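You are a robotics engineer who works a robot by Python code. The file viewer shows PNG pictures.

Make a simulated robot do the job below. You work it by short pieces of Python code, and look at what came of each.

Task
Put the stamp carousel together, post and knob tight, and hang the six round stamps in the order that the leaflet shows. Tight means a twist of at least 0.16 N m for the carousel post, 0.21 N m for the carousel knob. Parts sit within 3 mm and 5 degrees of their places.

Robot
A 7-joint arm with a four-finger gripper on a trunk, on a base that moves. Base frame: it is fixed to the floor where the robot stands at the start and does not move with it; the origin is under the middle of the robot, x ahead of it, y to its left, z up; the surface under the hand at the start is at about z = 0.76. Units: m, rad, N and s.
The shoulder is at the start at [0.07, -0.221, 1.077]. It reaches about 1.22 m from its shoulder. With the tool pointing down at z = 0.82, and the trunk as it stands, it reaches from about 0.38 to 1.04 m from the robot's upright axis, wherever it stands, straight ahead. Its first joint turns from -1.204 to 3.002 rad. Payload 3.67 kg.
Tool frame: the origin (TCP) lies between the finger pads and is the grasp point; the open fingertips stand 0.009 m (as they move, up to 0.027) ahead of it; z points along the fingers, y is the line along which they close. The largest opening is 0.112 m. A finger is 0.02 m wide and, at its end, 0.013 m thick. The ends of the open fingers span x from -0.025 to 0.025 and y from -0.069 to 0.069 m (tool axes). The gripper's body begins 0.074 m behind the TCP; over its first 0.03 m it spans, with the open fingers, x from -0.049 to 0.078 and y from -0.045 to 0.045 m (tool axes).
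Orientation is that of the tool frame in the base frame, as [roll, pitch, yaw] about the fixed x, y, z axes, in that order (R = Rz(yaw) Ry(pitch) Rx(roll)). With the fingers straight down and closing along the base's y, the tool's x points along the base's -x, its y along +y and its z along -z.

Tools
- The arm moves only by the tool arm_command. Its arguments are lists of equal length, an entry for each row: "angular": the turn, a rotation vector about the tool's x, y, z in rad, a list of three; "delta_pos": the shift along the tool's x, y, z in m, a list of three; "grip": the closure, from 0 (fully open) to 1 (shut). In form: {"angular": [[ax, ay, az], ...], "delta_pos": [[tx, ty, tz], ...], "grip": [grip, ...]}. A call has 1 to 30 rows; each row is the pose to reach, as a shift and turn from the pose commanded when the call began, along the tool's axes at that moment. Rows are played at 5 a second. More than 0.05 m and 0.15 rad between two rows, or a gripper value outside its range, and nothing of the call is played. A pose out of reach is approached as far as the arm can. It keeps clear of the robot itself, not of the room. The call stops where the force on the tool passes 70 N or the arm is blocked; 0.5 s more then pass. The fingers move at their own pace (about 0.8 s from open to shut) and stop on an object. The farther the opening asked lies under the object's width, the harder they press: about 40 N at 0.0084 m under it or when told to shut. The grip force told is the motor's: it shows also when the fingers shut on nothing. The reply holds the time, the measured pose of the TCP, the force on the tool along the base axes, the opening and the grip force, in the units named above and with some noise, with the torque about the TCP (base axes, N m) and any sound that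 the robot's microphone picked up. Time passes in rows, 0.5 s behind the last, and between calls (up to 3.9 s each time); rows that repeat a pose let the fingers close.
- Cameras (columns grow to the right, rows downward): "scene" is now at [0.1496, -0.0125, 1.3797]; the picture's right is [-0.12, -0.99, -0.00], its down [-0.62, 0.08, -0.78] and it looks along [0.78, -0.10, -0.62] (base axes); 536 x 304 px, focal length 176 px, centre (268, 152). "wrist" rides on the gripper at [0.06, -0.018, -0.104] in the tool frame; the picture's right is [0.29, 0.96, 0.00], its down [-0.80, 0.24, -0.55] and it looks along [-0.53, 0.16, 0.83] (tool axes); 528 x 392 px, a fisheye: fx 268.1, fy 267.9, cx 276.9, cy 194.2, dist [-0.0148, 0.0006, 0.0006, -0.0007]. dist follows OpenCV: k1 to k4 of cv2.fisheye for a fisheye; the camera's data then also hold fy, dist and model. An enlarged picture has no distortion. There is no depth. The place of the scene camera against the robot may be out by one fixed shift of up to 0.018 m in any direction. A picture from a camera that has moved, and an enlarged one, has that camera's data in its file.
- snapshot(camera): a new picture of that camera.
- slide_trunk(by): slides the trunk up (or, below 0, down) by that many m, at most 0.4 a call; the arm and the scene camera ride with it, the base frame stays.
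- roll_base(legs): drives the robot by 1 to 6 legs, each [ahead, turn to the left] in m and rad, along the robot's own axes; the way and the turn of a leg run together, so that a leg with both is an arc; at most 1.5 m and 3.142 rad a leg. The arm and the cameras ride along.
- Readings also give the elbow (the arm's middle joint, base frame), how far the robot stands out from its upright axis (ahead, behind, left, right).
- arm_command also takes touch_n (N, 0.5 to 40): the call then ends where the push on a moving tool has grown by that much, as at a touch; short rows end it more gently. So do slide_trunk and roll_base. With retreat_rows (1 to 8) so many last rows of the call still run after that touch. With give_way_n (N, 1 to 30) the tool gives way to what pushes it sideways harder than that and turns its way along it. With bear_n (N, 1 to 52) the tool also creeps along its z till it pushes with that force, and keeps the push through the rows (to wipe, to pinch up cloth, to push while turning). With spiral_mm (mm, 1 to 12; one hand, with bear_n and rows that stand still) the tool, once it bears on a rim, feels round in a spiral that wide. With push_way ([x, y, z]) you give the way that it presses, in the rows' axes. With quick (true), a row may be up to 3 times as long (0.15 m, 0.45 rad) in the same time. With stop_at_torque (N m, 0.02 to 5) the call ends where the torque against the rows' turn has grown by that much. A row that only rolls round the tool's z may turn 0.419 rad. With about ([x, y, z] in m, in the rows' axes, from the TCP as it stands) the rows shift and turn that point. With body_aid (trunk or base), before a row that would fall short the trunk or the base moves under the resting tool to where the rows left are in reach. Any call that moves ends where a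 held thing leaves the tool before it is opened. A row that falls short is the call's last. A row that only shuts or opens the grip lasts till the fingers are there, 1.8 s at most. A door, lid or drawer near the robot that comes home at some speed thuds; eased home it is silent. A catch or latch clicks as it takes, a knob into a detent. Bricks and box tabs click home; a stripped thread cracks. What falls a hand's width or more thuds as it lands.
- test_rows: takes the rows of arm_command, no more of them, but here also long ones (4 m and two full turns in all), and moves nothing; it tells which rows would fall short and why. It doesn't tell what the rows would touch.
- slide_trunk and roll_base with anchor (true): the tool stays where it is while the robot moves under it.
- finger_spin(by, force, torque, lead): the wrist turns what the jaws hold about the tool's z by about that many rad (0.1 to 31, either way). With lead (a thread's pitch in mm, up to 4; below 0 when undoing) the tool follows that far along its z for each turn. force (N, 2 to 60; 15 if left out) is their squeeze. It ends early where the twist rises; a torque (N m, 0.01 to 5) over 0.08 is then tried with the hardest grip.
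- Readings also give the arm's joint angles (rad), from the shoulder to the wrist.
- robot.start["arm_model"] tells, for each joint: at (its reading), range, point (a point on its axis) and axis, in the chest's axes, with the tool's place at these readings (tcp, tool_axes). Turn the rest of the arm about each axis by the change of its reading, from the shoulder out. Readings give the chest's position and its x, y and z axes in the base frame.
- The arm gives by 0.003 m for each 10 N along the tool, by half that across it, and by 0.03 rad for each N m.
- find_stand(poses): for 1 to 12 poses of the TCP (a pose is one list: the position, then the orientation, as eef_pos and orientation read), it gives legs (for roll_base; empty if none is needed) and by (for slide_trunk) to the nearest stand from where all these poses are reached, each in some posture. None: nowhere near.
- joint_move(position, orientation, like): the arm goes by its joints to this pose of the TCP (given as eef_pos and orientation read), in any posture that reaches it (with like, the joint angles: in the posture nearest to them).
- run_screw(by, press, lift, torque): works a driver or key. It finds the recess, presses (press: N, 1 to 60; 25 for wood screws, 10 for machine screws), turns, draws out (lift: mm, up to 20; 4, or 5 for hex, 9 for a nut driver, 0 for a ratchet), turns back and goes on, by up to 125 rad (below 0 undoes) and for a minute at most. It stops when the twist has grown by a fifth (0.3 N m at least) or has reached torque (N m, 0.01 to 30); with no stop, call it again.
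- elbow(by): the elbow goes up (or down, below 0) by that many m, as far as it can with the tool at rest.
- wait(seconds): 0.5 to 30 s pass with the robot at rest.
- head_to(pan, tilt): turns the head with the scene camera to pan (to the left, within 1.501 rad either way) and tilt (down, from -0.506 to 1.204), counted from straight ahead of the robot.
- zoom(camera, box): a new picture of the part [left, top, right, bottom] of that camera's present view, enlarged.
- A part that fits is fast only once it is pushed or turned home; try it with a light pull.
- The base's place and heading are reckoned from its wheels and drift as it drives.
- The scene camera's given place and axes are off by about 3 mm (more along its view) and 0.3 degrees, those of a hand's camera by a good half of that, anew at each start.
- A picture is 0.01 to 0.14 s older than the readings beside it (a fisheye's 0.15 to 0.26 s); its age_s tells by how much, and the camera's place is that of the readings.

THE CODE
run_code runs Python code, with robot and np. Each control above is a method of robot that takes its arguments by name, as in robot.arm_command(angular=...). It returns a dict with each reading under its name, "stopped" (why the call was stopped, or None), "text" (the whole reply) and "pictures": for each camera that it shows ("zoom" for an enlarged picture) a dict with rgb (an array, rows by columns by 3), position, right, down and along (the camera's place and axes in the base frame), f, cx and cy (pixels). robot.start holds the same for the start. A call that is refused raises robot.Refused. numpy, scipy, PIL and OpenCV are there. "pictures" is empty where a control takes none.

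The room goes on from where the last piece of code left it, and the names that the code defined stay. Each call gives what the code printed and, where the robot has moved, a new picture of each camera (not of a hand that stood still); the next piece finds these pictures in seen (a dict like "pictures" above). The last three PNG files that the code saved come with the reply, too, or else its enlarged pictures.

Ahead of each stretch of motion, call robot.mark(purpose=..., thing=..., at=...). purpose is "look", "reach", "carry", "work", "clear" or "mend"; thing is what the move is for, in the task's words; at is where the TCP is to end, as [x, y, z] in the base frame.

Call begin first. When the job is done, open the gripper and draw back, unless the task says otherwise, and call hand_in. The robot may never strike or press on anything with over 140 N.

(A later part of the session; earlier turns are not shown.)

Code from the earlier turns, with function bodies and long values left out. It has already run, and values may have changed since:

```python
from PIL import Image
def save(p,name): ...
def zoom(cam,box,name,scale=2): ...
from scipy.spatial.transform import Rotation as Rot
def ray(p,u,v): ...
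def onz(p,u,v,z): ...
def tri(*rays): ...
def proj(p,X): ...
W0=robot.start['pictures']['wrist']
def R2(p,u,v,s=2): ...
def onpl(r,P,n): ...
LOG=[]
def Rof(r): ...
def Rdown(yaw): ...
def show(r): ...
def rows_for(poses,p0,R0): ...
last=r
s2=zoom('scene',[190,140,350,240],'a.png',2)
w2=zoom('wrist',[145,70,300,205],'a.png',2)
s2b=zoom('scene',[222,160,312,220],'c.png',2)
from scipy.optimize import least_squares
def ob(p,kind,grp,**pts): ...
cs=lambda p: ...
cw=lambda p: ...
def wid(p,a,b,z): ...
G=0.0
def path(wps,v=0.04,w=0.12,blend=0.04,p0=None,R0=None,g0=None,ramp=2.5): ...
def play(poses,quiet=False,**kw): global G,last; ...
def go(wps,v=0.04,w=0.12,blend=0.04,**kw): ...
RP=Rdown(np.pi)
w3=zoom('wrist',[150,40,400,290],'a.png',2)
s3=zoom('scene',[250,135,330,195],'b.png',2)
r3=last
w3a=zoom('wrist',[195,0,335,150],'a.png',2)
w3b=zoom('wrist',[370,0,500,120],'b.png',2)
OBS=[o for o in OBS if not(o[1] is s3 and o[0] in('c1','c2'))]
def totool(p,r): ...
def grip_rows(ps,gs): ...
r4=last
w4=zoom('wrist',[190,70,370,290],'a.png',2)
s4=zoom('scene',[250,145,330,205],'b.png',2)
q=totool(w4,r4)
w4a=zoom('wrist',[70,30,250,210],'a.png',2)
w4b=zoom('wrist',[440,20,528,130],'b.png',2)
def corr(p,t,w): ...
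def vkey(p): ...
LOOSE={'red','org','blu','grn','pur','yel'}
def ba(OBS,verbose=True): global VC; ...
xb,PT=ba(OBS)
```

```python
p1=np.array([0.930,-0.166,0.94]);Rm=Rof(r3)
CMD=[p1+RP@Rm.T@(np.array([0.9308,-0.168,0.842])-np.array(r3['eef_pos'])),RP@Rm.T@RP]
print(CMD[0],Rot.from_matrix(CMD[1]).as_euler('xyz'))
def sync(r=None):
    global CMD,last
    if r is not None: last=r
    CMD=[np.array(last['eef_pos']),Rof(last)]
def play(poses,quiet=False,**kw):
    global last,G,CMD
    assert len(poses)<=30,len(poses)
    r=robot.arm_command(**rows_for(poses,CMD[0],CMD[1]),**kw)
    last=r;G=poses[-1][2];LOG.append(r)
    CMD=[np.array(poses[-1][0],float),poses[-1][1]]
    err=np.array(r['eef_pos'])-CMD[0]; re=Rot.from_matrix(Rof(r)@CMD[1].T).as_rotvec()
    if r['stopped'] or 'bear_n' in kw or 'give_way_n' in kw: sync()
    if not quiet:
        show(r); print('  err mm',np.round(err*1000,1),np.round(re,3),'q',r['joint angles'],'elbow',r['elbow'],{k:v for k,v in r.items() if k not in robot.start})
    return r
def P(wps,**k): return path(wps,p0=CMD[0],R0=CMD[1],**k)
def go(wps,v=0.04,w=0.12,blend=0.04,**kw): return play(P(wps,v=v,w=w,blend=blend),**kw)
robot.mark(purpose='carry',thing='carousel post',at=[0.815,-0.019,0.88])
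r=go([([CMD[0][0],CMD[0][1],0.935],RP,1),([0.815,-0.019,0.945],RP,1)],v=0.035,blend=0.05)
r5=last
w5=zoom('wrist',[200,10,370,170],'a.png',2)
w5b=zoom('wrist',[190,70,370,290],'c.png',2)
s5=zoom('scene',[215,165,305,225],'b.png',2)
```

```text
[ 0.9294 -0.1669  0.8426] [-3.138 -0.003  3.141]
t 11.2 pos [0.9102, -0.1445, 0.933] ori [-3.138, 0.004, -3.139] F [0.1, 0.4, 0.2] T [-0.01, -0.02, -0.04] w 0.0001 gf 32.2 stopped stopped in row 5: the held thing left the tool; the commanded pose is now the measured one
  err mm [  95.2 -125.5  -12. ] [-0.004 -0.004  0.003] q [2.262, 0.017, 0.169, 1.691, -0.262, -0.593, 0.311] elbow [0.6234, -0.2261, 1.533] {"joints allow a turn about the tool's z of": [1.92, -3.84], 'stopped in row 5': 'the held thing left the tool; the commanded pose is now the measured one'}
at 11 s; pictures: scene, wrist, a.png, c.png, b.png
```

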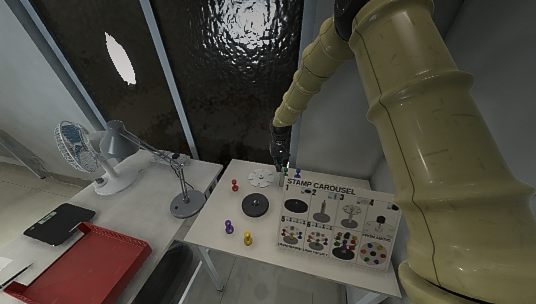

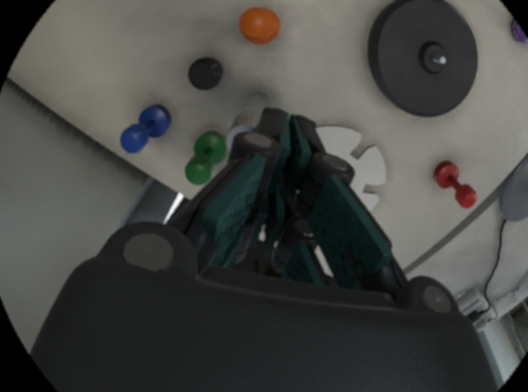

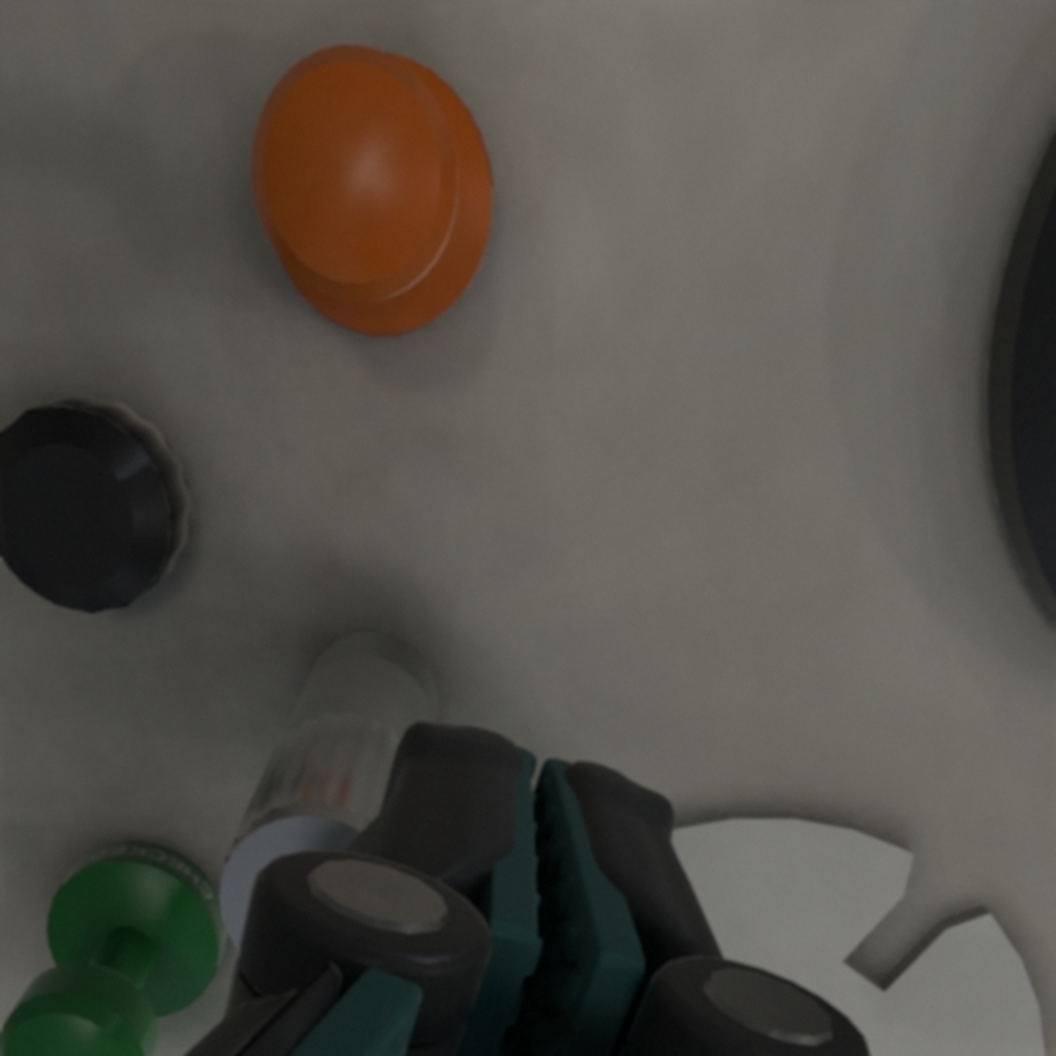

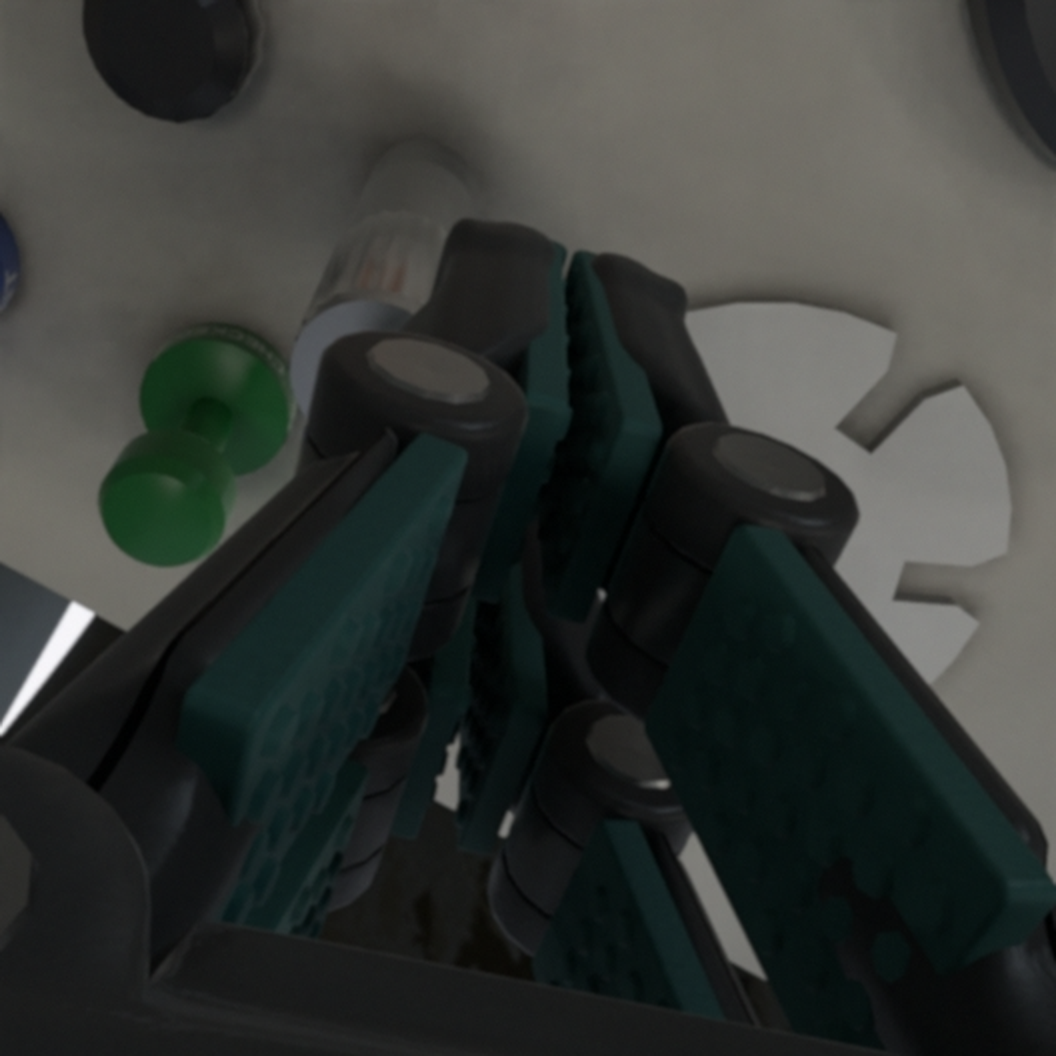

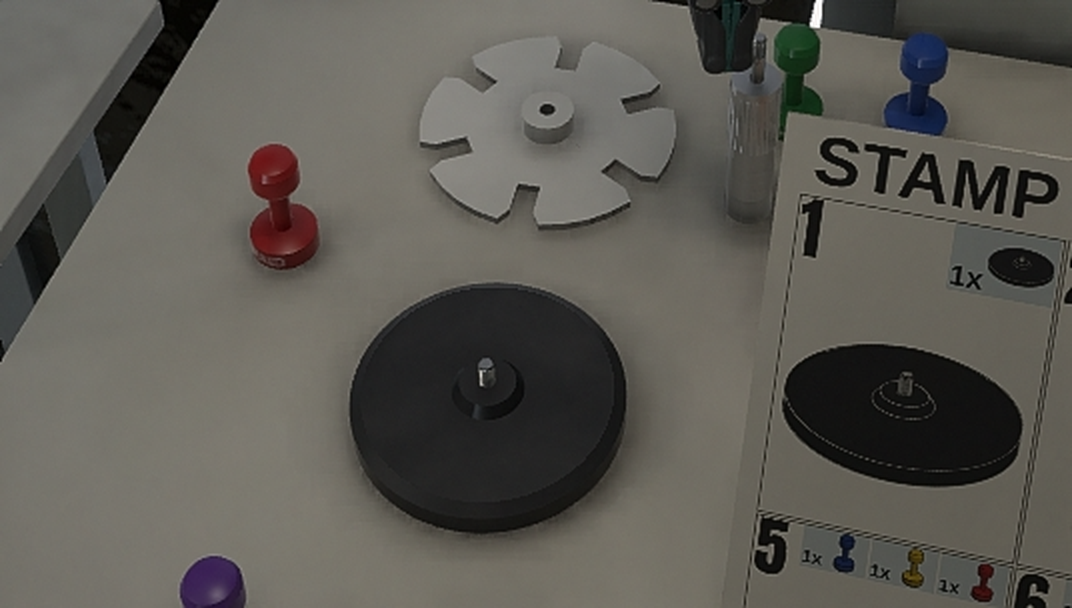

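```python
print(r5['text'])
cs=lambda p: corr(p,xb[0:3],xb[3:6]); cw=lambda p: corr(p,xb[6:9],xb[9:12])
s5b=zoom('scene',[250,135,330,195],'b.png',2)
print(proj(cs(s5b),[PT['tip'],PT['sh']])*2)
q=totool(w4,r4)
for n,uv,x in [('R tip outer',(669,275),.025),('R top outer',(745,450),.025),('R tip inner',(615,410),.005),('R top inner',(665,635),.005),('R far top outer',(563,858),-.025),('L tip outer',(470,213),.025),('L top outer',(440,365),.025),('L top inner',(377,555),.005),('L far top outer',(310,798),-.025)]:
    print(n,onpl(R2(q,*uv),np.array([x,0,0]),np.array([1.,0,0])))
def bright(p,name,g=0.6,scale=2,box=None):
    a=(255*(np.asarray(p['rgb'])/255.)**g).astype(np.uint8); im=Image.fromarray(a)
    if box: im=im.crop(box)
    im.resize((int(im.width*scale),int(im.height*scale)),Image.LANCZOS).save(name)
bright(w4,'a.png',0.5,3,(120,70,420,460))
bright(s4,'c.png',0.5,6,(170,90,290,225))
```

```text
time_s: 11.2
eef_pos: [0.9102, -0.1445, 0.933]
orientation: [-3.138, 0.004, -3.139]
wrist_force: [0.1, 0.4, 0.2]
wrist_torque: [-0.01, -0.02, -0.04]
grip_width: 0.0001
grasp_force: 32.2
joint angles: [2.262, 0.017, 0.169, 1.691, -0.262, -0.593, 0.311]
elbow: [0.6234, -0.2261, 1.533]
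joints allow a turn about the tool's z of: [1.92, -3.84]
trunk travel left (down, up): [-0.676, 0.164]
robot x, y, heading: [0.1312, 0.0027, -0.002]
stands out: [0.846, 0.28, 0.3, 0.3]
chest position: [0.1298, 0.0002, 1.2292]
chest axes: [[1.0, -0.0013, 0.0007], [0.0013, 1.0, -0.0011], [-0.0007, 0.0011, 1.0]]
head pan, tilt: [-0.122, 0.67]
stopped in row 5: the held thing left the tool; the commanded pose is now the measured one
[[448.9956 341.267 ]
 [447.0346 382.2783]]
R tip outer [0.025  0.0122 0.0297]
R top outer [ 0.025   0.0134 -0.0159]
R tip inner [0.005  0.0132 0.0352]
R top inner [ 0.005   0.0141 -0.0153]
R far top outer [-0.025   0.014  -0.0159]
L tip outer [ 0.025  -0.0119  0.0299]
L top outer [ 0.025  -0.0129 -0.0164]
L top inner [ 0.005  -0.0136 -0.0142]
L far top outer [-0.025  -0.0136 -0.0152]
at 11 s; pictures: b.png, a.png, c.png
```

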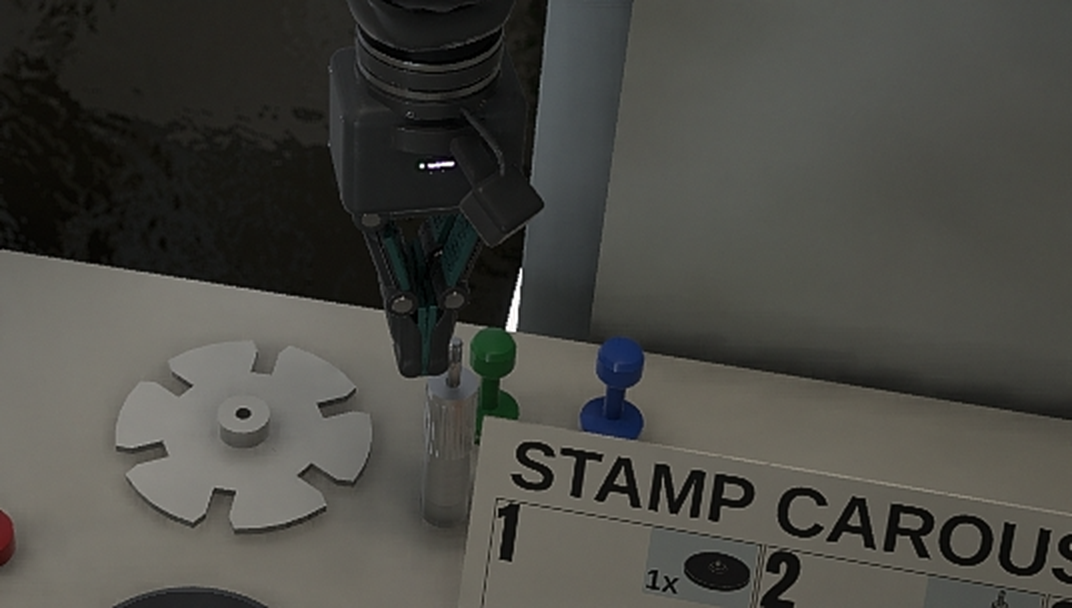

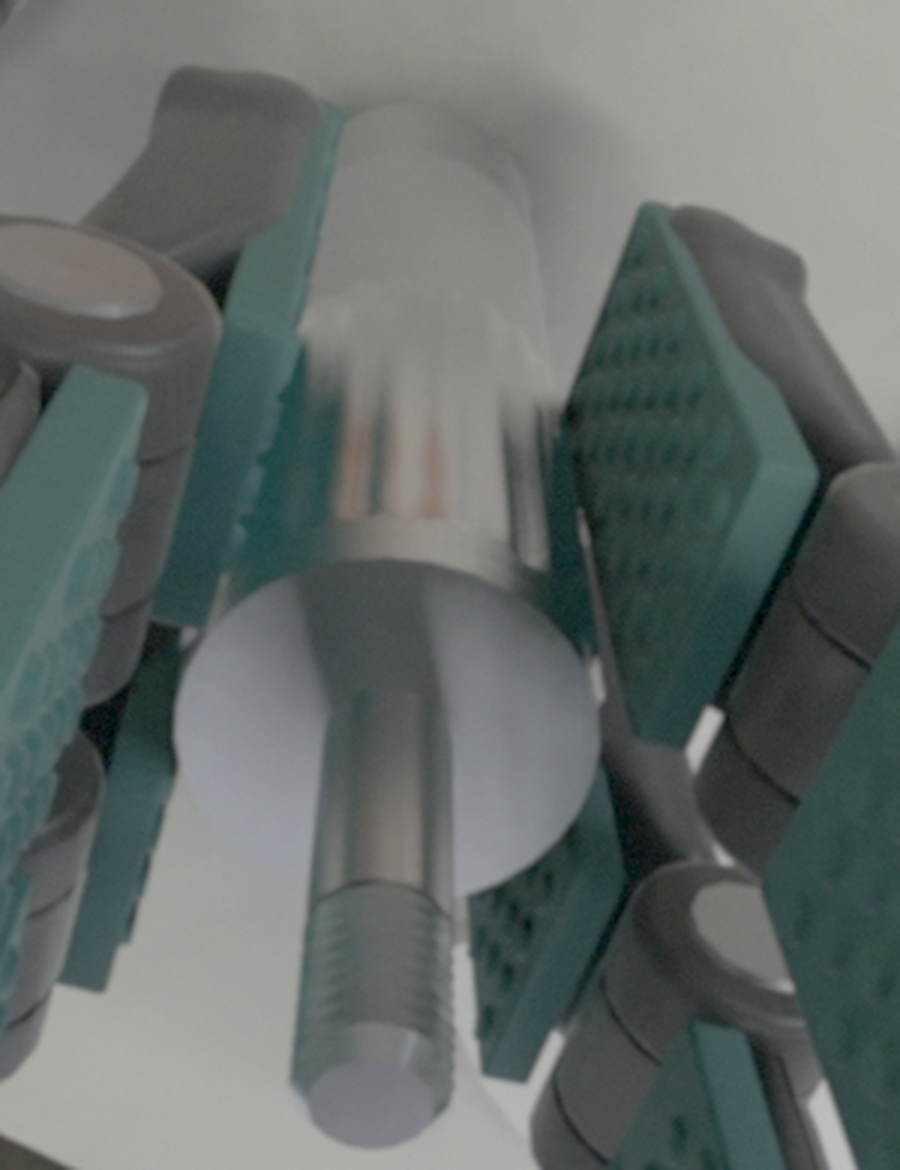

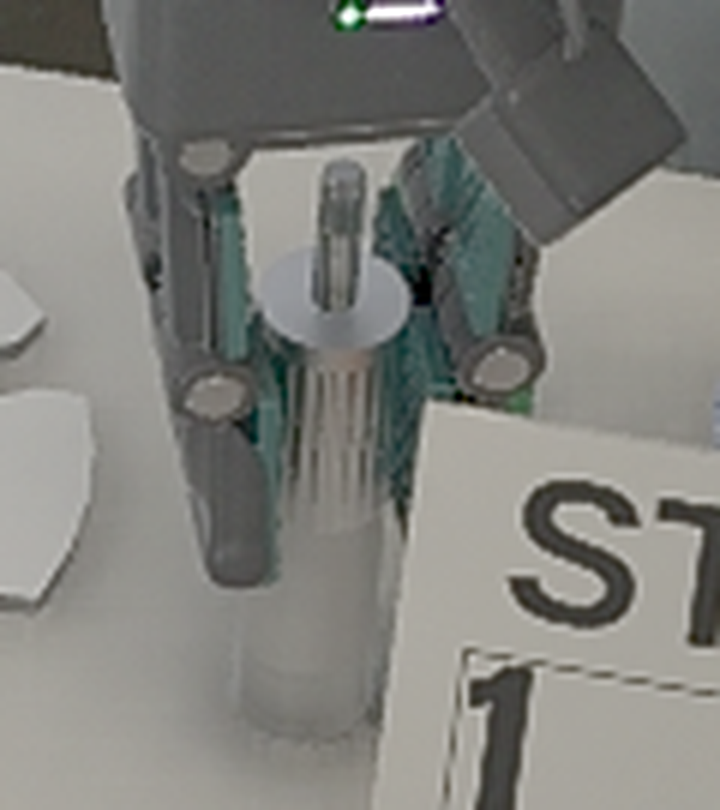

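```python
OBS=[o for o in OBS if not(o[1] is w4 and o[0] in('tip','sh'))]
q=totool(w3a,r3)
print('w3 tool frame',onpl(R2(q,615,977),np.array([0,0,0.0515]),np.array([0,0,1.])),onpl(R2(q,614,897),np.array([0,0,0.0825]),np.array([0,0,1.])))
xb,PT=ba(OBS)
for k,v in VC.items(): print(np.array(k),v)
w5c=zoom('wrist',[110,40,250,195],'a.png',2)
w5d=zoom('wrist',[330,10,490,220],'b.png',2)
```

```text
w3 tool frame [ 0.0032 -0.0014  0.0515] [ 0.0028 -0.0014  0.0825]
scene [0.0056 0.0077 0.0048 0.0017 0.0007 0.0033] wrist [ 0.0001  0.0002 -0.0001  0.0018 -0.0036 -0.0007] odo [-0.0005 -0.0003 -0.0013] rms 0.6163585832663578
blu [ 0.9748 -0.2777  0.8132]
boss [ 0.8151 -0.0188  0.7815]
c1 [ 0.9676 -0.102   0.7645]
c2 [ 0.9585 -0.0937  0.7674]
c3 [ 0.9364 -0.1061  0.7639]
c4 [ 0.9524 -0.1231  0.7615]
grn [ 0.9888 -0.2071  0.817 ]
hub [ 1.0001 -0.0659  0.7756]
knob [ 0.9101 -0.2291  0.775 ]
org [ 0.8505 -0.189   0.8166]
plate [ 0.7864 -0.1534  0.7599]
pur [0.6984 0.1032 0.8158]
red [0.9324 0.0832 0.8167]
sh [ 0.9272 -0.1675  0.86  ]
stud [ 0.8147 -0.0187  0.7951]
tip [ 0.9281 -0.1672  0.8872]
yel [0.6389 0.0241 0.8164]
big [('boss', (np.float64(0.871), np.float64(-0.1866), np.float64(1.0428)), 2.7)]
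[ 0.1496 -0.0125  1.3797] [ 0.0001  0.0002  0.     -0.0007  0.0004 -0.0001]
[ 0.2802 -0.0123  1.5301] [-0.     -0.     -0.      0.0002 -0.      0.0001]
[ 0.2815 -0.0125  1.5301] [-0.0001 -0.0002  0.      0.0007 -0.0004  0.0002]
[ 0.5686 -0.106   1.1648] [ 0.0001  0.0002  0.0001 -0.0002  0.0004 -0.0002]
[ 0.7003 -0.1047  1.3144] [-0.0008 -0.0002  0.0001  0.0004 -0.0023 -0.0002]
[ 0.8705 -0.1844  0.9465] [-0.0003 -0.0009  0.0014  0.0001 -0.0007 -0.0004]
[ 0.871  -0.1866  1.0428] [ 0.0014  0.001  -0.003  -0.      0.0018  0.0008]
at 11 s; pictures: a.png, b.png
```

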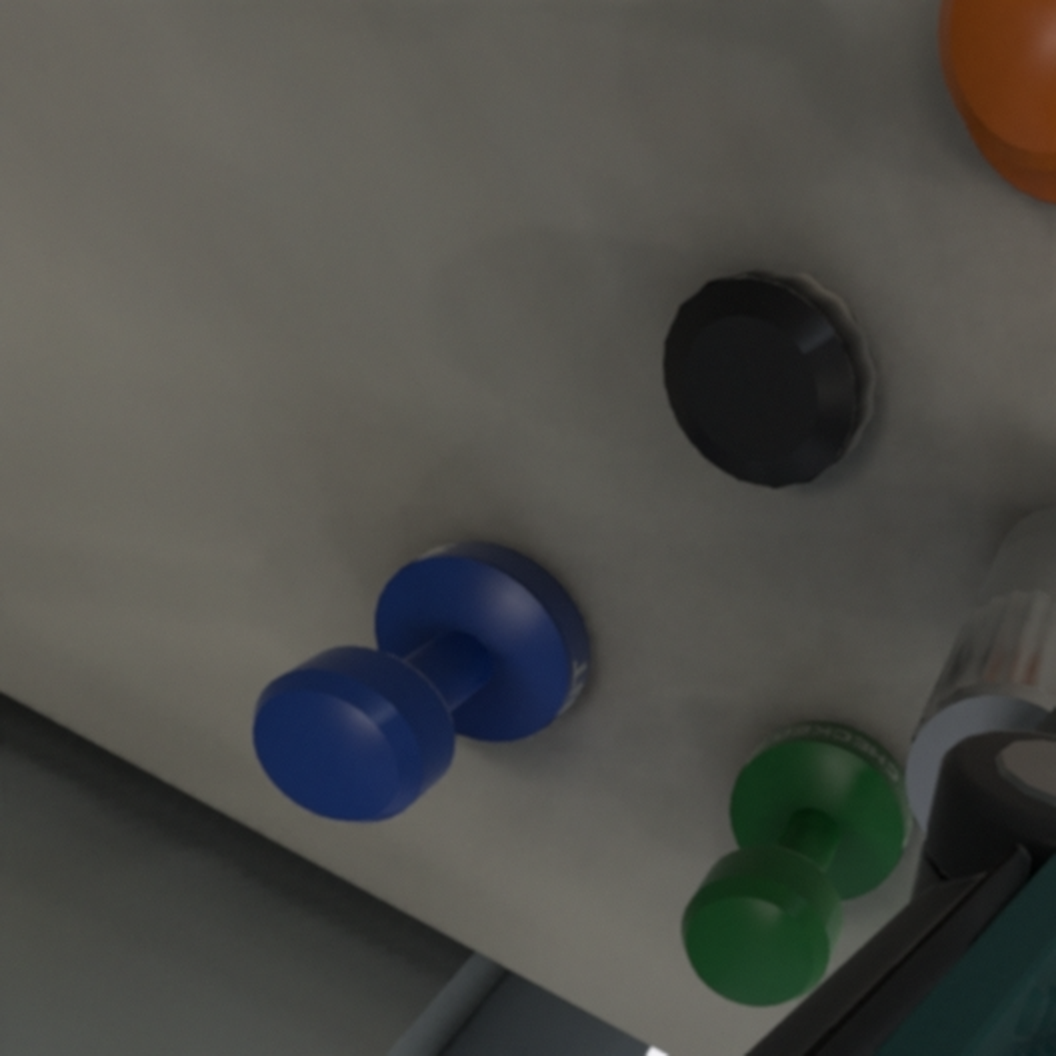

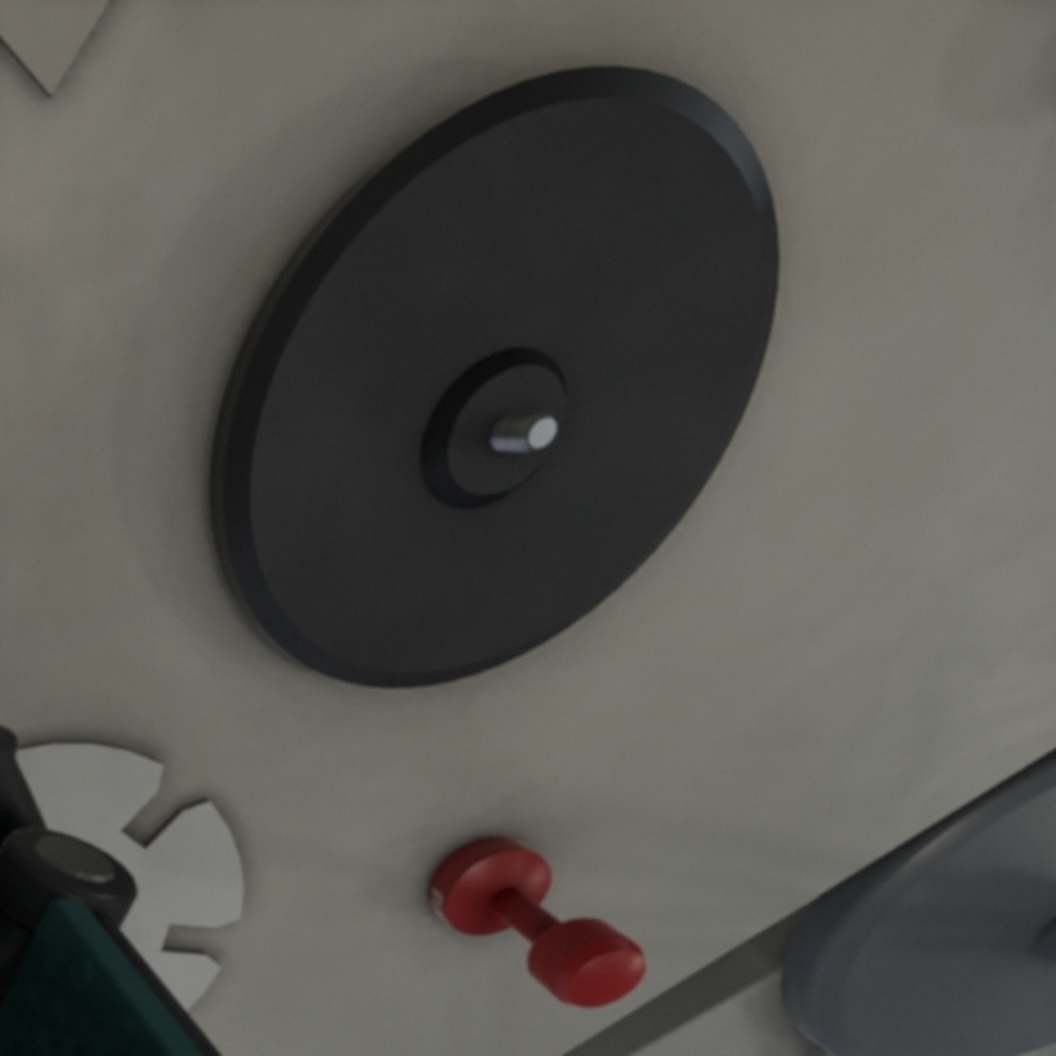

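```python
ob(w5d,'w',1,stud=(542,432),boss=(508,431),plate=(51,94),red=(587,962),d1=(121,830),d2=(145,847),d3=(164,766),d4=(209,801))
ob(w5c,'w',1,knob=(751,390),blu=(354,733),grn=(761,925))
ob(w2,'w',1,d1=(849,686),d2=(875,702),d3=(877,625),d4=(924,658))
ob(w5,'w',1,org=(355,173))
xb,PT=ba(OBS)
for k,v in VC.items(): print(np.array(k),v)
robot.mark(purpose='mend',thing='carousel post',at=[0.929,-0.169,0.835])
r=go([([0.9285,-0.1690,0.915],RP,0.55)],v=0.02)
r6=last
w6=zoom('wrist',[195,40,365,220],'a.png',2)
s6=zoom('scene',[250,135,330,195],'b.png',2)
```

```text
scene [ 0.0056  0.0074  0.0049  0.002  -0.0001  0.0036] wrist [ 0.0002  0.0001 -0.0001  0.0009 -0.0031 -0.0014] odo [-0.0009 -0.0007 -0.0015] rms 1.0853941226167931
blu [ 0.9742 -0.2763  0.8151]
boss [ 0.8144 -0.0176  0.7832]
c1 [ 0.9671 -0.1009  0.7662]
c2 [ 0.958  -0.0926  0.7691]
c3 [ 0.9359 -0.1051  0.7657]
c4 [ 0.952  -0.122   0.7631]
d1 [ 0.9518 -0.0562  0.7661]
d2 [ 0.9556 -0.0447  0.7656]
d3 [ 0.9255 -0.0524  0.7654]
d4 [ 0.9323 -0.0318  0.7665]
grn [ 0.9891 -0.2058  0.8178]
hub [ 0.9995 -0.0648  0.7772]
knob [ 0.9098 -0.228   0.7769]
org [ 0.8501 -0.1877  0.8186]
plate [ 0.7861 -0.1526  0.762 ]
pur [0.6984 0.1037 0.817 ]
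red [0.9316 0.0838 0.8185]
sh [ 0.9269 -0.1664  0.8613]
stud [ 0.8142 -0.0178  0.797 ]
tip [ 0.9278 -0.1662  0.8884]
yel [0.6391 0.0247 0.8175]
big [('boss', (np.float64(0.871), np.float64(-0.1866), np.float64(1.0428)), 3.2)]
[ 0.1496 -0.0125  1.3797] [ 0.0002  0.0002  0.     -0.0006  0.0007 -0.0001]
[ 0.2802 -0.0123  1.5301] [-0.0001 -0.     -0.      0.0001 -0.0002  0.0001]
[ 0.2815 -0.0125  1.5301] [-0.0001 -0.0001  0.      0.0006 -0.0005  0.0002]
[ 0.5686 -0.106   1.1648] [ 0.0002  0.0003  0.0001 -0.0004  0.0006 -0.0002]
[ 0.7003 -0.1047  1.3144] [-0.0005 -0.0001 -0.0001  0.0004 -0.0016 -0.0001]
[ 0.8535 -0.1614  1.0371] [-0.0066 -0.0016  0.0052  0.0001 -0.0021 -0.0007]
[ 0.8705 -0.1844  0.9465] [ 0.0005 -0.0002  0.      0.0002  0.0003 -0.    ]
[ 0.871  -0.1866  1.0428] [ 0.0024  0.0016 -0.0045 -0.0001  0.0022  0.0008]
t 12.4 pos [0.9312, -0.1686, 0.9144] ori [-3.139, -0.003, -3.141] F [-0.4, -0.7, 0.0] T [0.03, 0.03, 0.02] w 0.0502 gf 0.1 stopped None
  err mm [ 2.7  0.4 -0.6] [-0.003  0.003  0.001] q [2.215, 0.049, 0.154, 1.637, -0.272, -0.606, 0.278] elbow [0.6372, -0.2428, 1.509] {"joints allow a turn about the tool's z of": [2.269, -3.84]}
at 12 s; pictures: scene, wrist, a.png, b.png
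```

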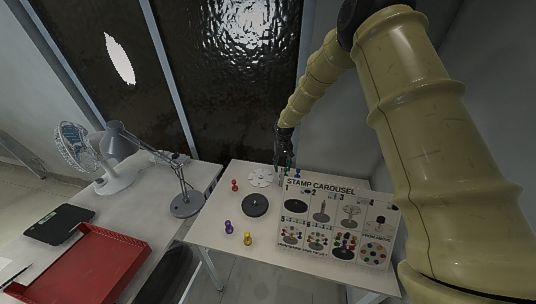

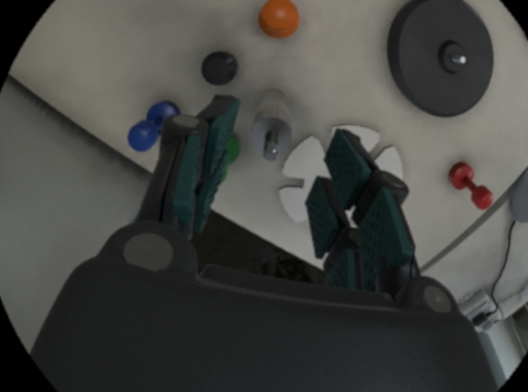

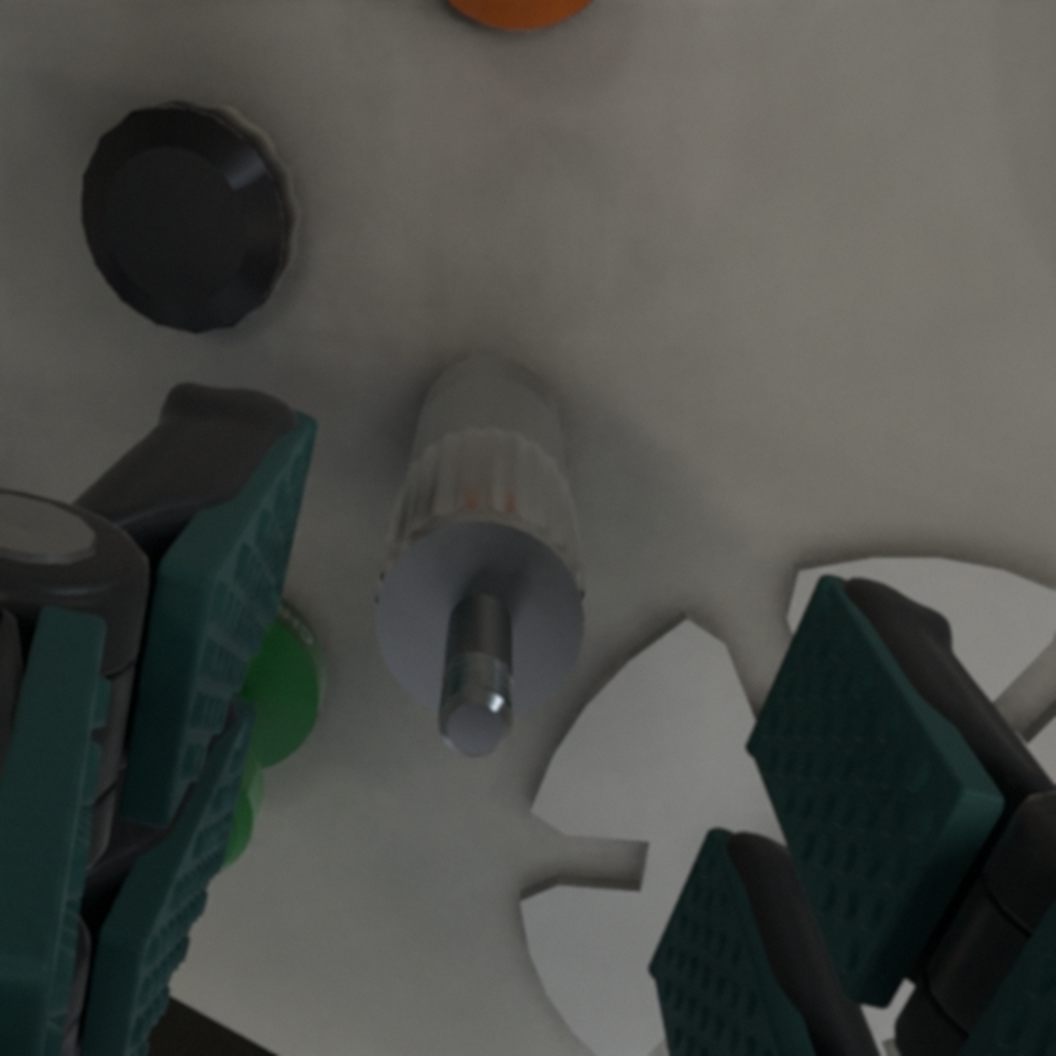

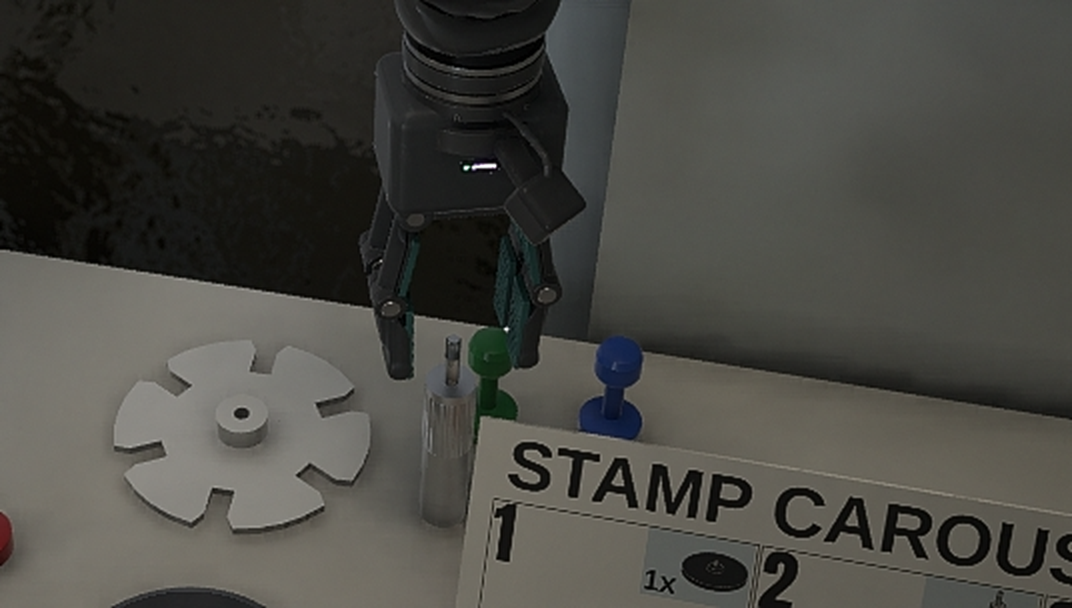

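```python
def settle(t=0.5):
    global last
    last=robot.wait(seconds=t); show(last); print('  mean',last.get('mean force'),{k:v for k,v in last.items() if k not in robot.start and k!='mean force'}); return last
r6=settle()
w6=zoom('wrist',[195,40,365,220],'a.png',2)
w6b=zoom('wrist',[330,10,500,220],'c.png',2)
s6=zoom('scene',[250,135,330,195],'b.png',2)
print(totool(w6,r6)['position'])
```

```text
t 12.9 pos [0.931, -0.1685, 0.9145] ori [-3.139, -0.001, 3.141] F [0.0, 0.0, 0.3] T [0.0, -0.05, 0.04] w 0.0502 gf 0.1 stopped None
  mean [-0.13, -0.13, -0.1] {}
[ 0.0609 -0.0186 -0.1027]
at 13 s; pictures: scene, wrist, a.png, c.png, b.png
```

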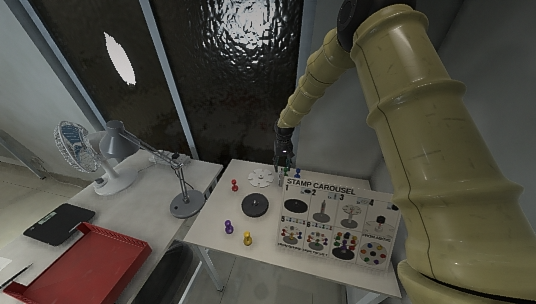

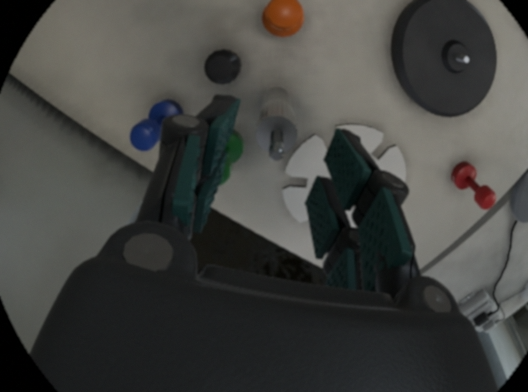

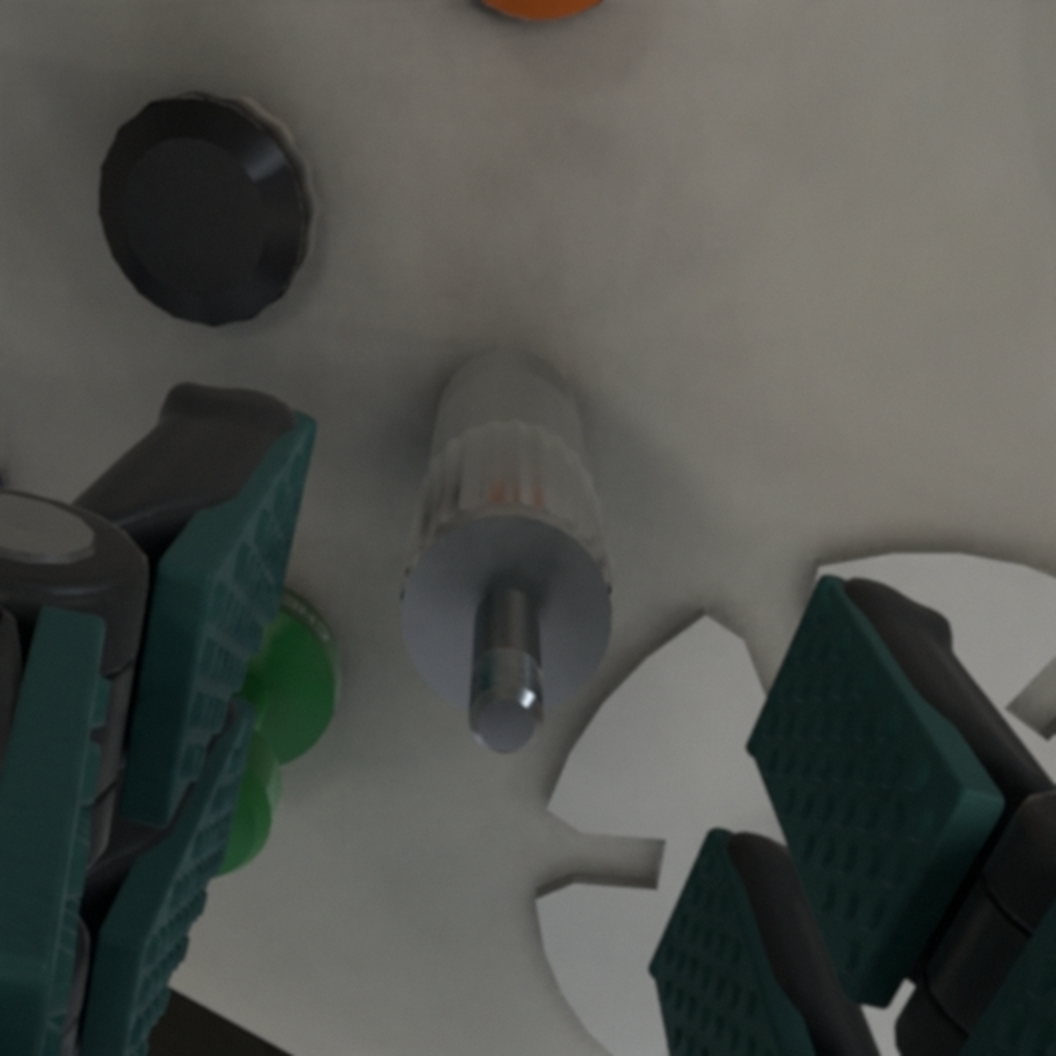

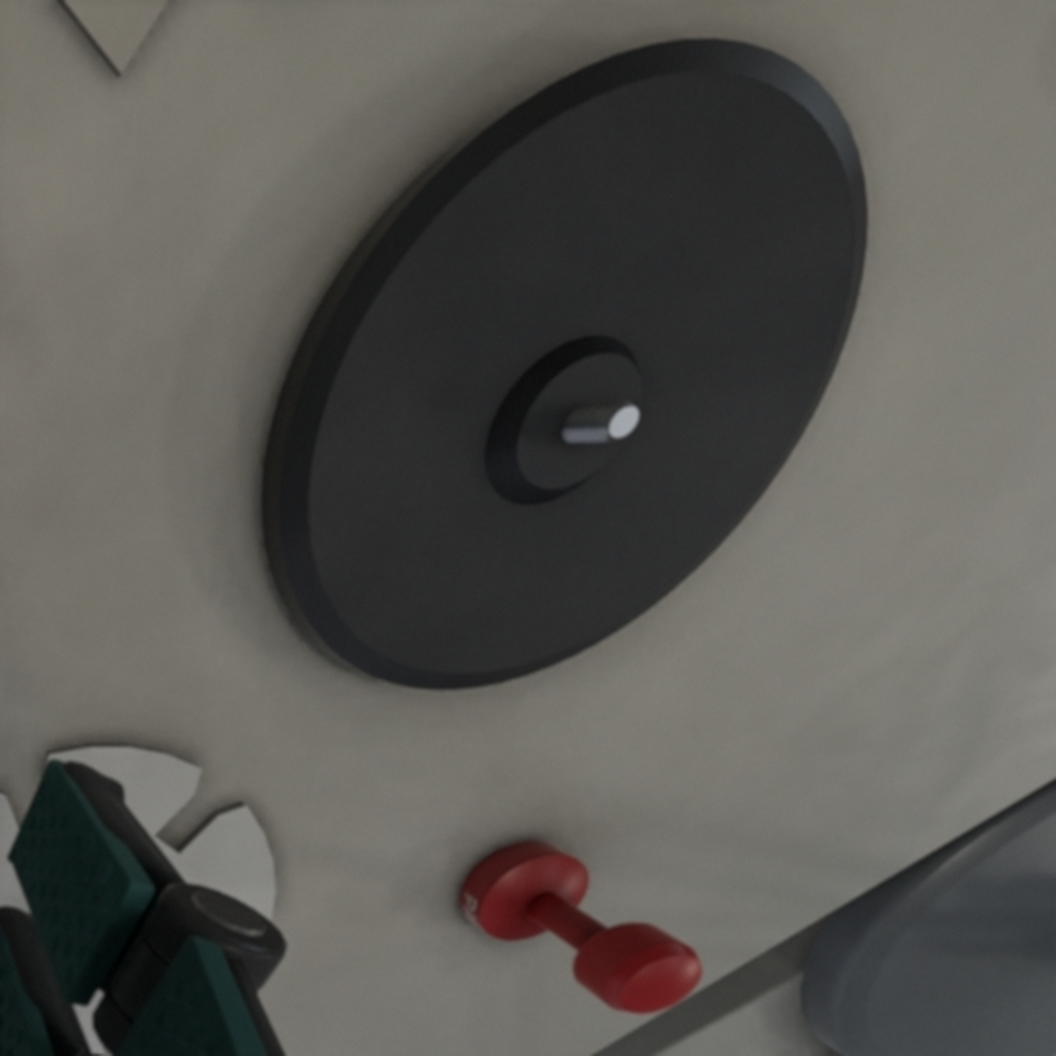

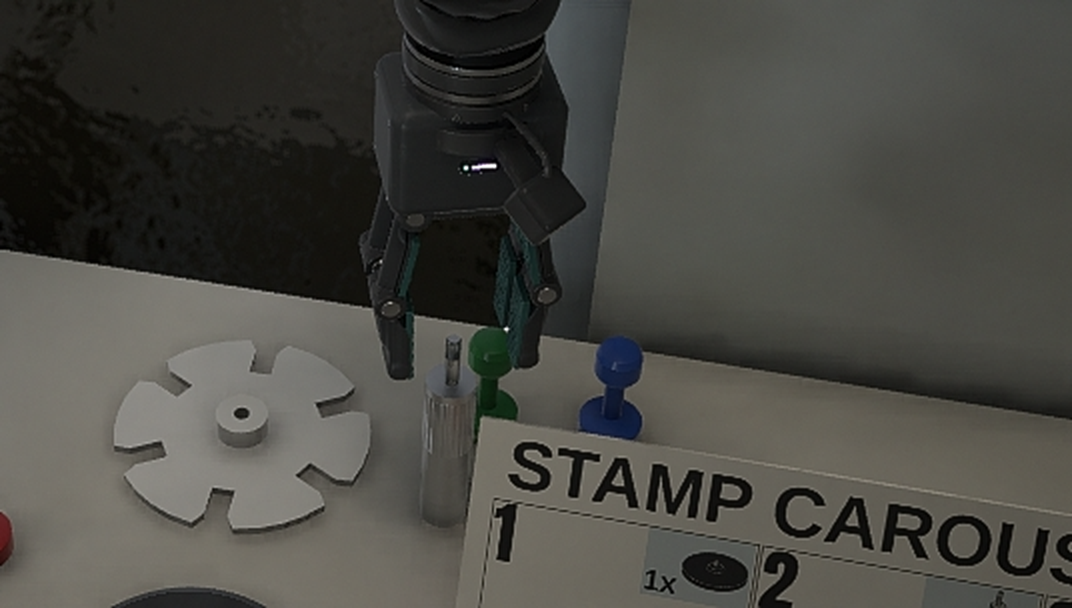

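```python
LAG={vkey(w3),vkey(w5)}
import inspect
def ba(OBS,verbose=True):
    names=sorted({o[0] for o in OBS if len({vkey(q[1]) for q in OBS if q[0]==o[0]})>1})
    O=[o for o in OBS if o[0] in names]
    views=sorted({vkey(o[1]) for o in O}); nv=len(views)
    SV=np.array([[.006]*3+[.006]*3 if v in LAG else [.0006]*3+[.0012]*3 for v in views])
    X0=np.array([tri(*[ray(o[1],*o[4]) for o in O if o[0]==n])[0] for n in names])
    A=np.array([np.array([o[1]['right'],o[1]['down'],o[1]['along']]).T for o in O]); C=np.array([o[1]['position'] for o in O])
    D=np.array([a.T@ray(o[1],*o[4])[1] for a,o in zip(A,O)]); ni=np.array([names.index(o[0]) for o in O]); vi=np.array([views.index(vkey(o[1])) for o in O])
    isw=np.array([o[2]=='w' for o in O]); g0=np.array([o[3]==0 for o in O]); dist=np.linalg.norm(X0[ni]-C,axis=1)
    sg=0.0002+0.0006*dist+0.0008*np.array([o[0] in LOOSE for o in O])
    def f(x):
        V=x[15:15+6*nv].reshape(-1,6); X=x[15+6*nv:].reshape(-1,3)
        m=np.where(isw[:,None],x[6:12],x[0:6])+V[vi]
        c=C+np.einsum('nij,nj->ni',A,m[:,:3]); d=np.einsum('nij,nj->ni',A,Rot.from_rotvec(m[:,3:]).apply(D))
        P=X[ni].copy(); P[g0,0]+=x[12]-x[14]*P[g0,1]; P[g0,1]+=x[13]+x[14]*P[g0,0]
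        return np.r_[(np.cross(P-c,d)/sg[:,None]).ravel(),x[0:3]/0.01,x[3:6]/0.005,x[6:9]/0.0015,x[9:12]/0.003,x[12:14]/0.002,x[14]/0.002,(V/SV).ravel()]
    s=least_squares(f,np.r_[np.zeros(15+6*nv),X0.ravel()],x_scale=0.001,loss='soft_l1',f_scale=2)
    X=s.x[15+6*nv:].reshape(-1,3)
    if verbose:
        print('scene',s.x[:6],'wrist',s.x[6:12],'odo',s.x[12:15],'rms',np.sqrt(np.mean(s.fun**2)))
        print('; '.join(f'{n} {P}' for n,P in zip(names,X)))
        e=np.linalg.norm(s.fun[:3*len(O)].reshape(-1,3),axis=1)
        print('big',[(o[0],np.array(vkey(o[1])),round(float(k),1)) for o,k in zip(O,e) if k>2.5])
    global VC; VC=dict(zip(views,s.x[15:15+6*nv].reshape(-1,6)))
    return s.x,dict(zip(names,X))
ob(w6,'w',1,knob=(188,210),tip2=(504,724),sh2=(507,616),c4=(706,616),c3=(818,567),e1=(665,840),e2=(657,888),e3=(547,808),e4=(536,899))
ob(w2,'w',1,e1=(680,759),e2=(680,786),e3=(613,742),e4=(615,791))
ob(w3,'w',1,e1=(627,572),e2=(622,603),e3=(553,552),e4=(547,609))
ob(w6b,'w',1,stud=(623,421),boss=(579,423),plate=(120,74),red=(638,967),d2=(178,851),d3=(201,769),d4=(246,805))
ob(s6,'s',1,tip2=(453,340),sh2=(451,381),hub=(242,413))
xb,PT=ba(OBS)
for k,v in VC.items(): print(np.array(k),v)
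q=totool(w6,r6)
for n,uv in [('L near outer',(317,424)),('R near outer',(821,578)),('R near inner',(748,748)),('R far inner',(711,829)),('R far outer',(650,968))]:
    print(n,onpl(R2(q,*uv),np.array([0,0,0.027]),np.array([0,0,1])))
print('tool frame',onpl(R2(q,504,724),np.array([0,0,0.9145-PT['tip2'][2]]),np.array([0,0,1.])),onpl(R2(q,507,616),np.array([0,0,0.9145-PT['sh2'][2]]),np.array([0,0,1.])))
```

```text
scene [0.0051 0.0074 0.0048 0.0019 0.0005 0.0026] wrist [ 0.0001  0.0002 -0.0001  0.0011 -0.0033 -0.0012] odo [-0.0005 -0.0005 -0.0014] rms 0.41491020575378107
blu [ 0.9732 -0.2764  0.8157]; boss [ 0.8145 -0.0181  0.7825]; c1 [ 0.9673 -0.1013  0.7657]; c2 [ 0.9581 -0.093   0.7687]; c3 [ 0.9361 -0.1054  0.7654]; c4 [ 0.9518 -0.1223  0.764 ]; d1 [ 0.9523 -0.0565  0.7643]; d2 [ 0.956  -0.045   0.7639]; d3 [ 0.9261 -0.0527  0.7634]; d4 [ 0.9327 -0.0321  0.7653]; e1 [ 1.0007 -0.1126  0.767 ]; e2 [ 1.0129 -0.11    0.7669]; e3 [ 1.0006 -0.1395  0.7674]; e4 [ 1.0232 -0.1347  0.7666]; grn [ 0.9883 -0.2063  0.8182]; hub [ 0.9996 -0.0653  0.7767]; knob [ 0.9095 -0.2286  0.7768]; org [ 0.8499 -0.1882  0.8185]; plate [ 0.7861 -0.1532  0.7609]; pur [0.6983 0.1035 0.8164]; red [0.9317 0.0836 0.8178]; sh [ 0.9269 -0.1668  0.861 ]; sh2 [ 0.9282 -0.1696  0.8602]; stud [ 0.8143 -0.0182  0.7962]; tip [ 0.9277 -0.1665  0.8882]; tip2 [ 0.9292 -0.1695  0.8887]; yel [0.6389 0.0244 0.817 ]
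big []
[ 0.1496 -0.0125  1.3797] [ 0.0002  0.0002  0.     -0.0007  0.0007 -0.0001]
[ 0.2802 -0.0123  1.5301] [-0.      0.     -0.      0.     -0.0001  0.    ]
[ 0.2812 -0.0124  1.5304] [-0.0001 -0.0001  0.      0.0002 -0.0002 -0.    ]
[ 0.2815 -0.0125  1.5301] [-0.0001 -0.0001  0.      0.0006 -0.0004  0.0002]
[ 0.5686 -0.106   1.1648] [ 0.0002  0.0002  0.0001 -0.0003  0.0006 -0.0002]
[ 0.7003 -0.1047  1.3144] [-0.0006 -0.0001 -0.0001  0.0007 -0.0017 -0.0002]
[ 0.8535 -0.1614  1.0371] [-0.0073 -0.0036  0.0056 -0.0047 -0.0019  0.0012]
[ 0.8702 -0.1868  1.0173] [ 0.0004  0.0006 -0.0005 -0.0002  0.0007  0.0002]
[ 0.8705 -0.1844  0.9465] [ 0.     -0.0006  0.0004  0.0002 -0.0002  0.    ]
[ 0.871  -0.1866  1.0428] [ 0.0025  0.0014 -0.0051 -0.0014  0.0008 -0.0005]
L near outer [ 0.026  -0.0265  0.027 ]
R near outer [0.026  0.0244 0.027 ]
R near inner [0.0066 0.0247 0.027 ]
R far inner [-0.0038  0.0246  0.027 ]
R far outer [-0.0236  0.0247  0.027 ]
tool frame [ 0.0023 -0.0012  0.0258] [ 0.0032 -0.0011  0.0543]
at 13 s; pictures: none, as the robot has not moved
```

```python
CMD=[np.array([0.9311,-0.16855,0.91445]),Rot.from_euler('xyz',[-3.139,-0.002,3.1415]).as_matrix()]
robot.mark(purpose='mend',thing='carousel post',at=[0.9295,-0.1688,0.838])
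ps=P([([0.9295,-0.1688,0.838],RP,0.6)],v=0.025)
r=play(grip_rows(ps,[0.66,0.72,0.78,0.86,1,1]))
r7=last
w7=zoom('wrist',[190,70,370,290],'a.png',2)
ps=P([([0.9295,-0.1688,0.850],RP,1)],v=0.004)
r=play(grip_rows(ps,[1,1]))
r8=last
w8=zoom('wrist',[190,70,370,290],'b.png',2)
s8=zoom('scene',[250,145,330,205],'c.png',2)
```

```text
t 16.4 pos [0.9284, -0.1687, 0.8377] ori [3.134, 0.003, -3.141] F [-1.5, 1.1, 0.6] T [0.0, 0.02, 0.01] w 0.0247 gf 38.6 stopped None
  err mm [-1.1  0.1 -0.3] [ 0.008 -0.003  0.001] q [2.1, 0.038, 0.14, 1.606, -0.272, -0.513, 0.276] elbow [0.6679, -0.2375, 1.4588] {'mean force': [-0.06, 0.27, 0.43], "joints allow a turn about the tool's z of": [2.618, -3.84]}
t 17.9 pos [0.9298, -0.1688, 0.849] ori [3.136, 0.003, -3.141] F [-0.1, -0.2, -1.6] T [-0.01, 0.0, 0.02] w 0.0247 gf 38.7 stopped None
  err mm [ 0.3  0.  -1. ] [ 0.006 -0.003  0.001] q [2.119, 0.04, 0.141, 1.613, -0.271, -0.524, 0.274] elbow [0.6653, -0.2396, 1.4682] {'mean force': [0.36, 0.44, -1.87], "joints allow a turn about the tool's z of": [2.618, -3.84]}
at 18 s; pictures: scene, wrist, a.png, b.png, c.png
```

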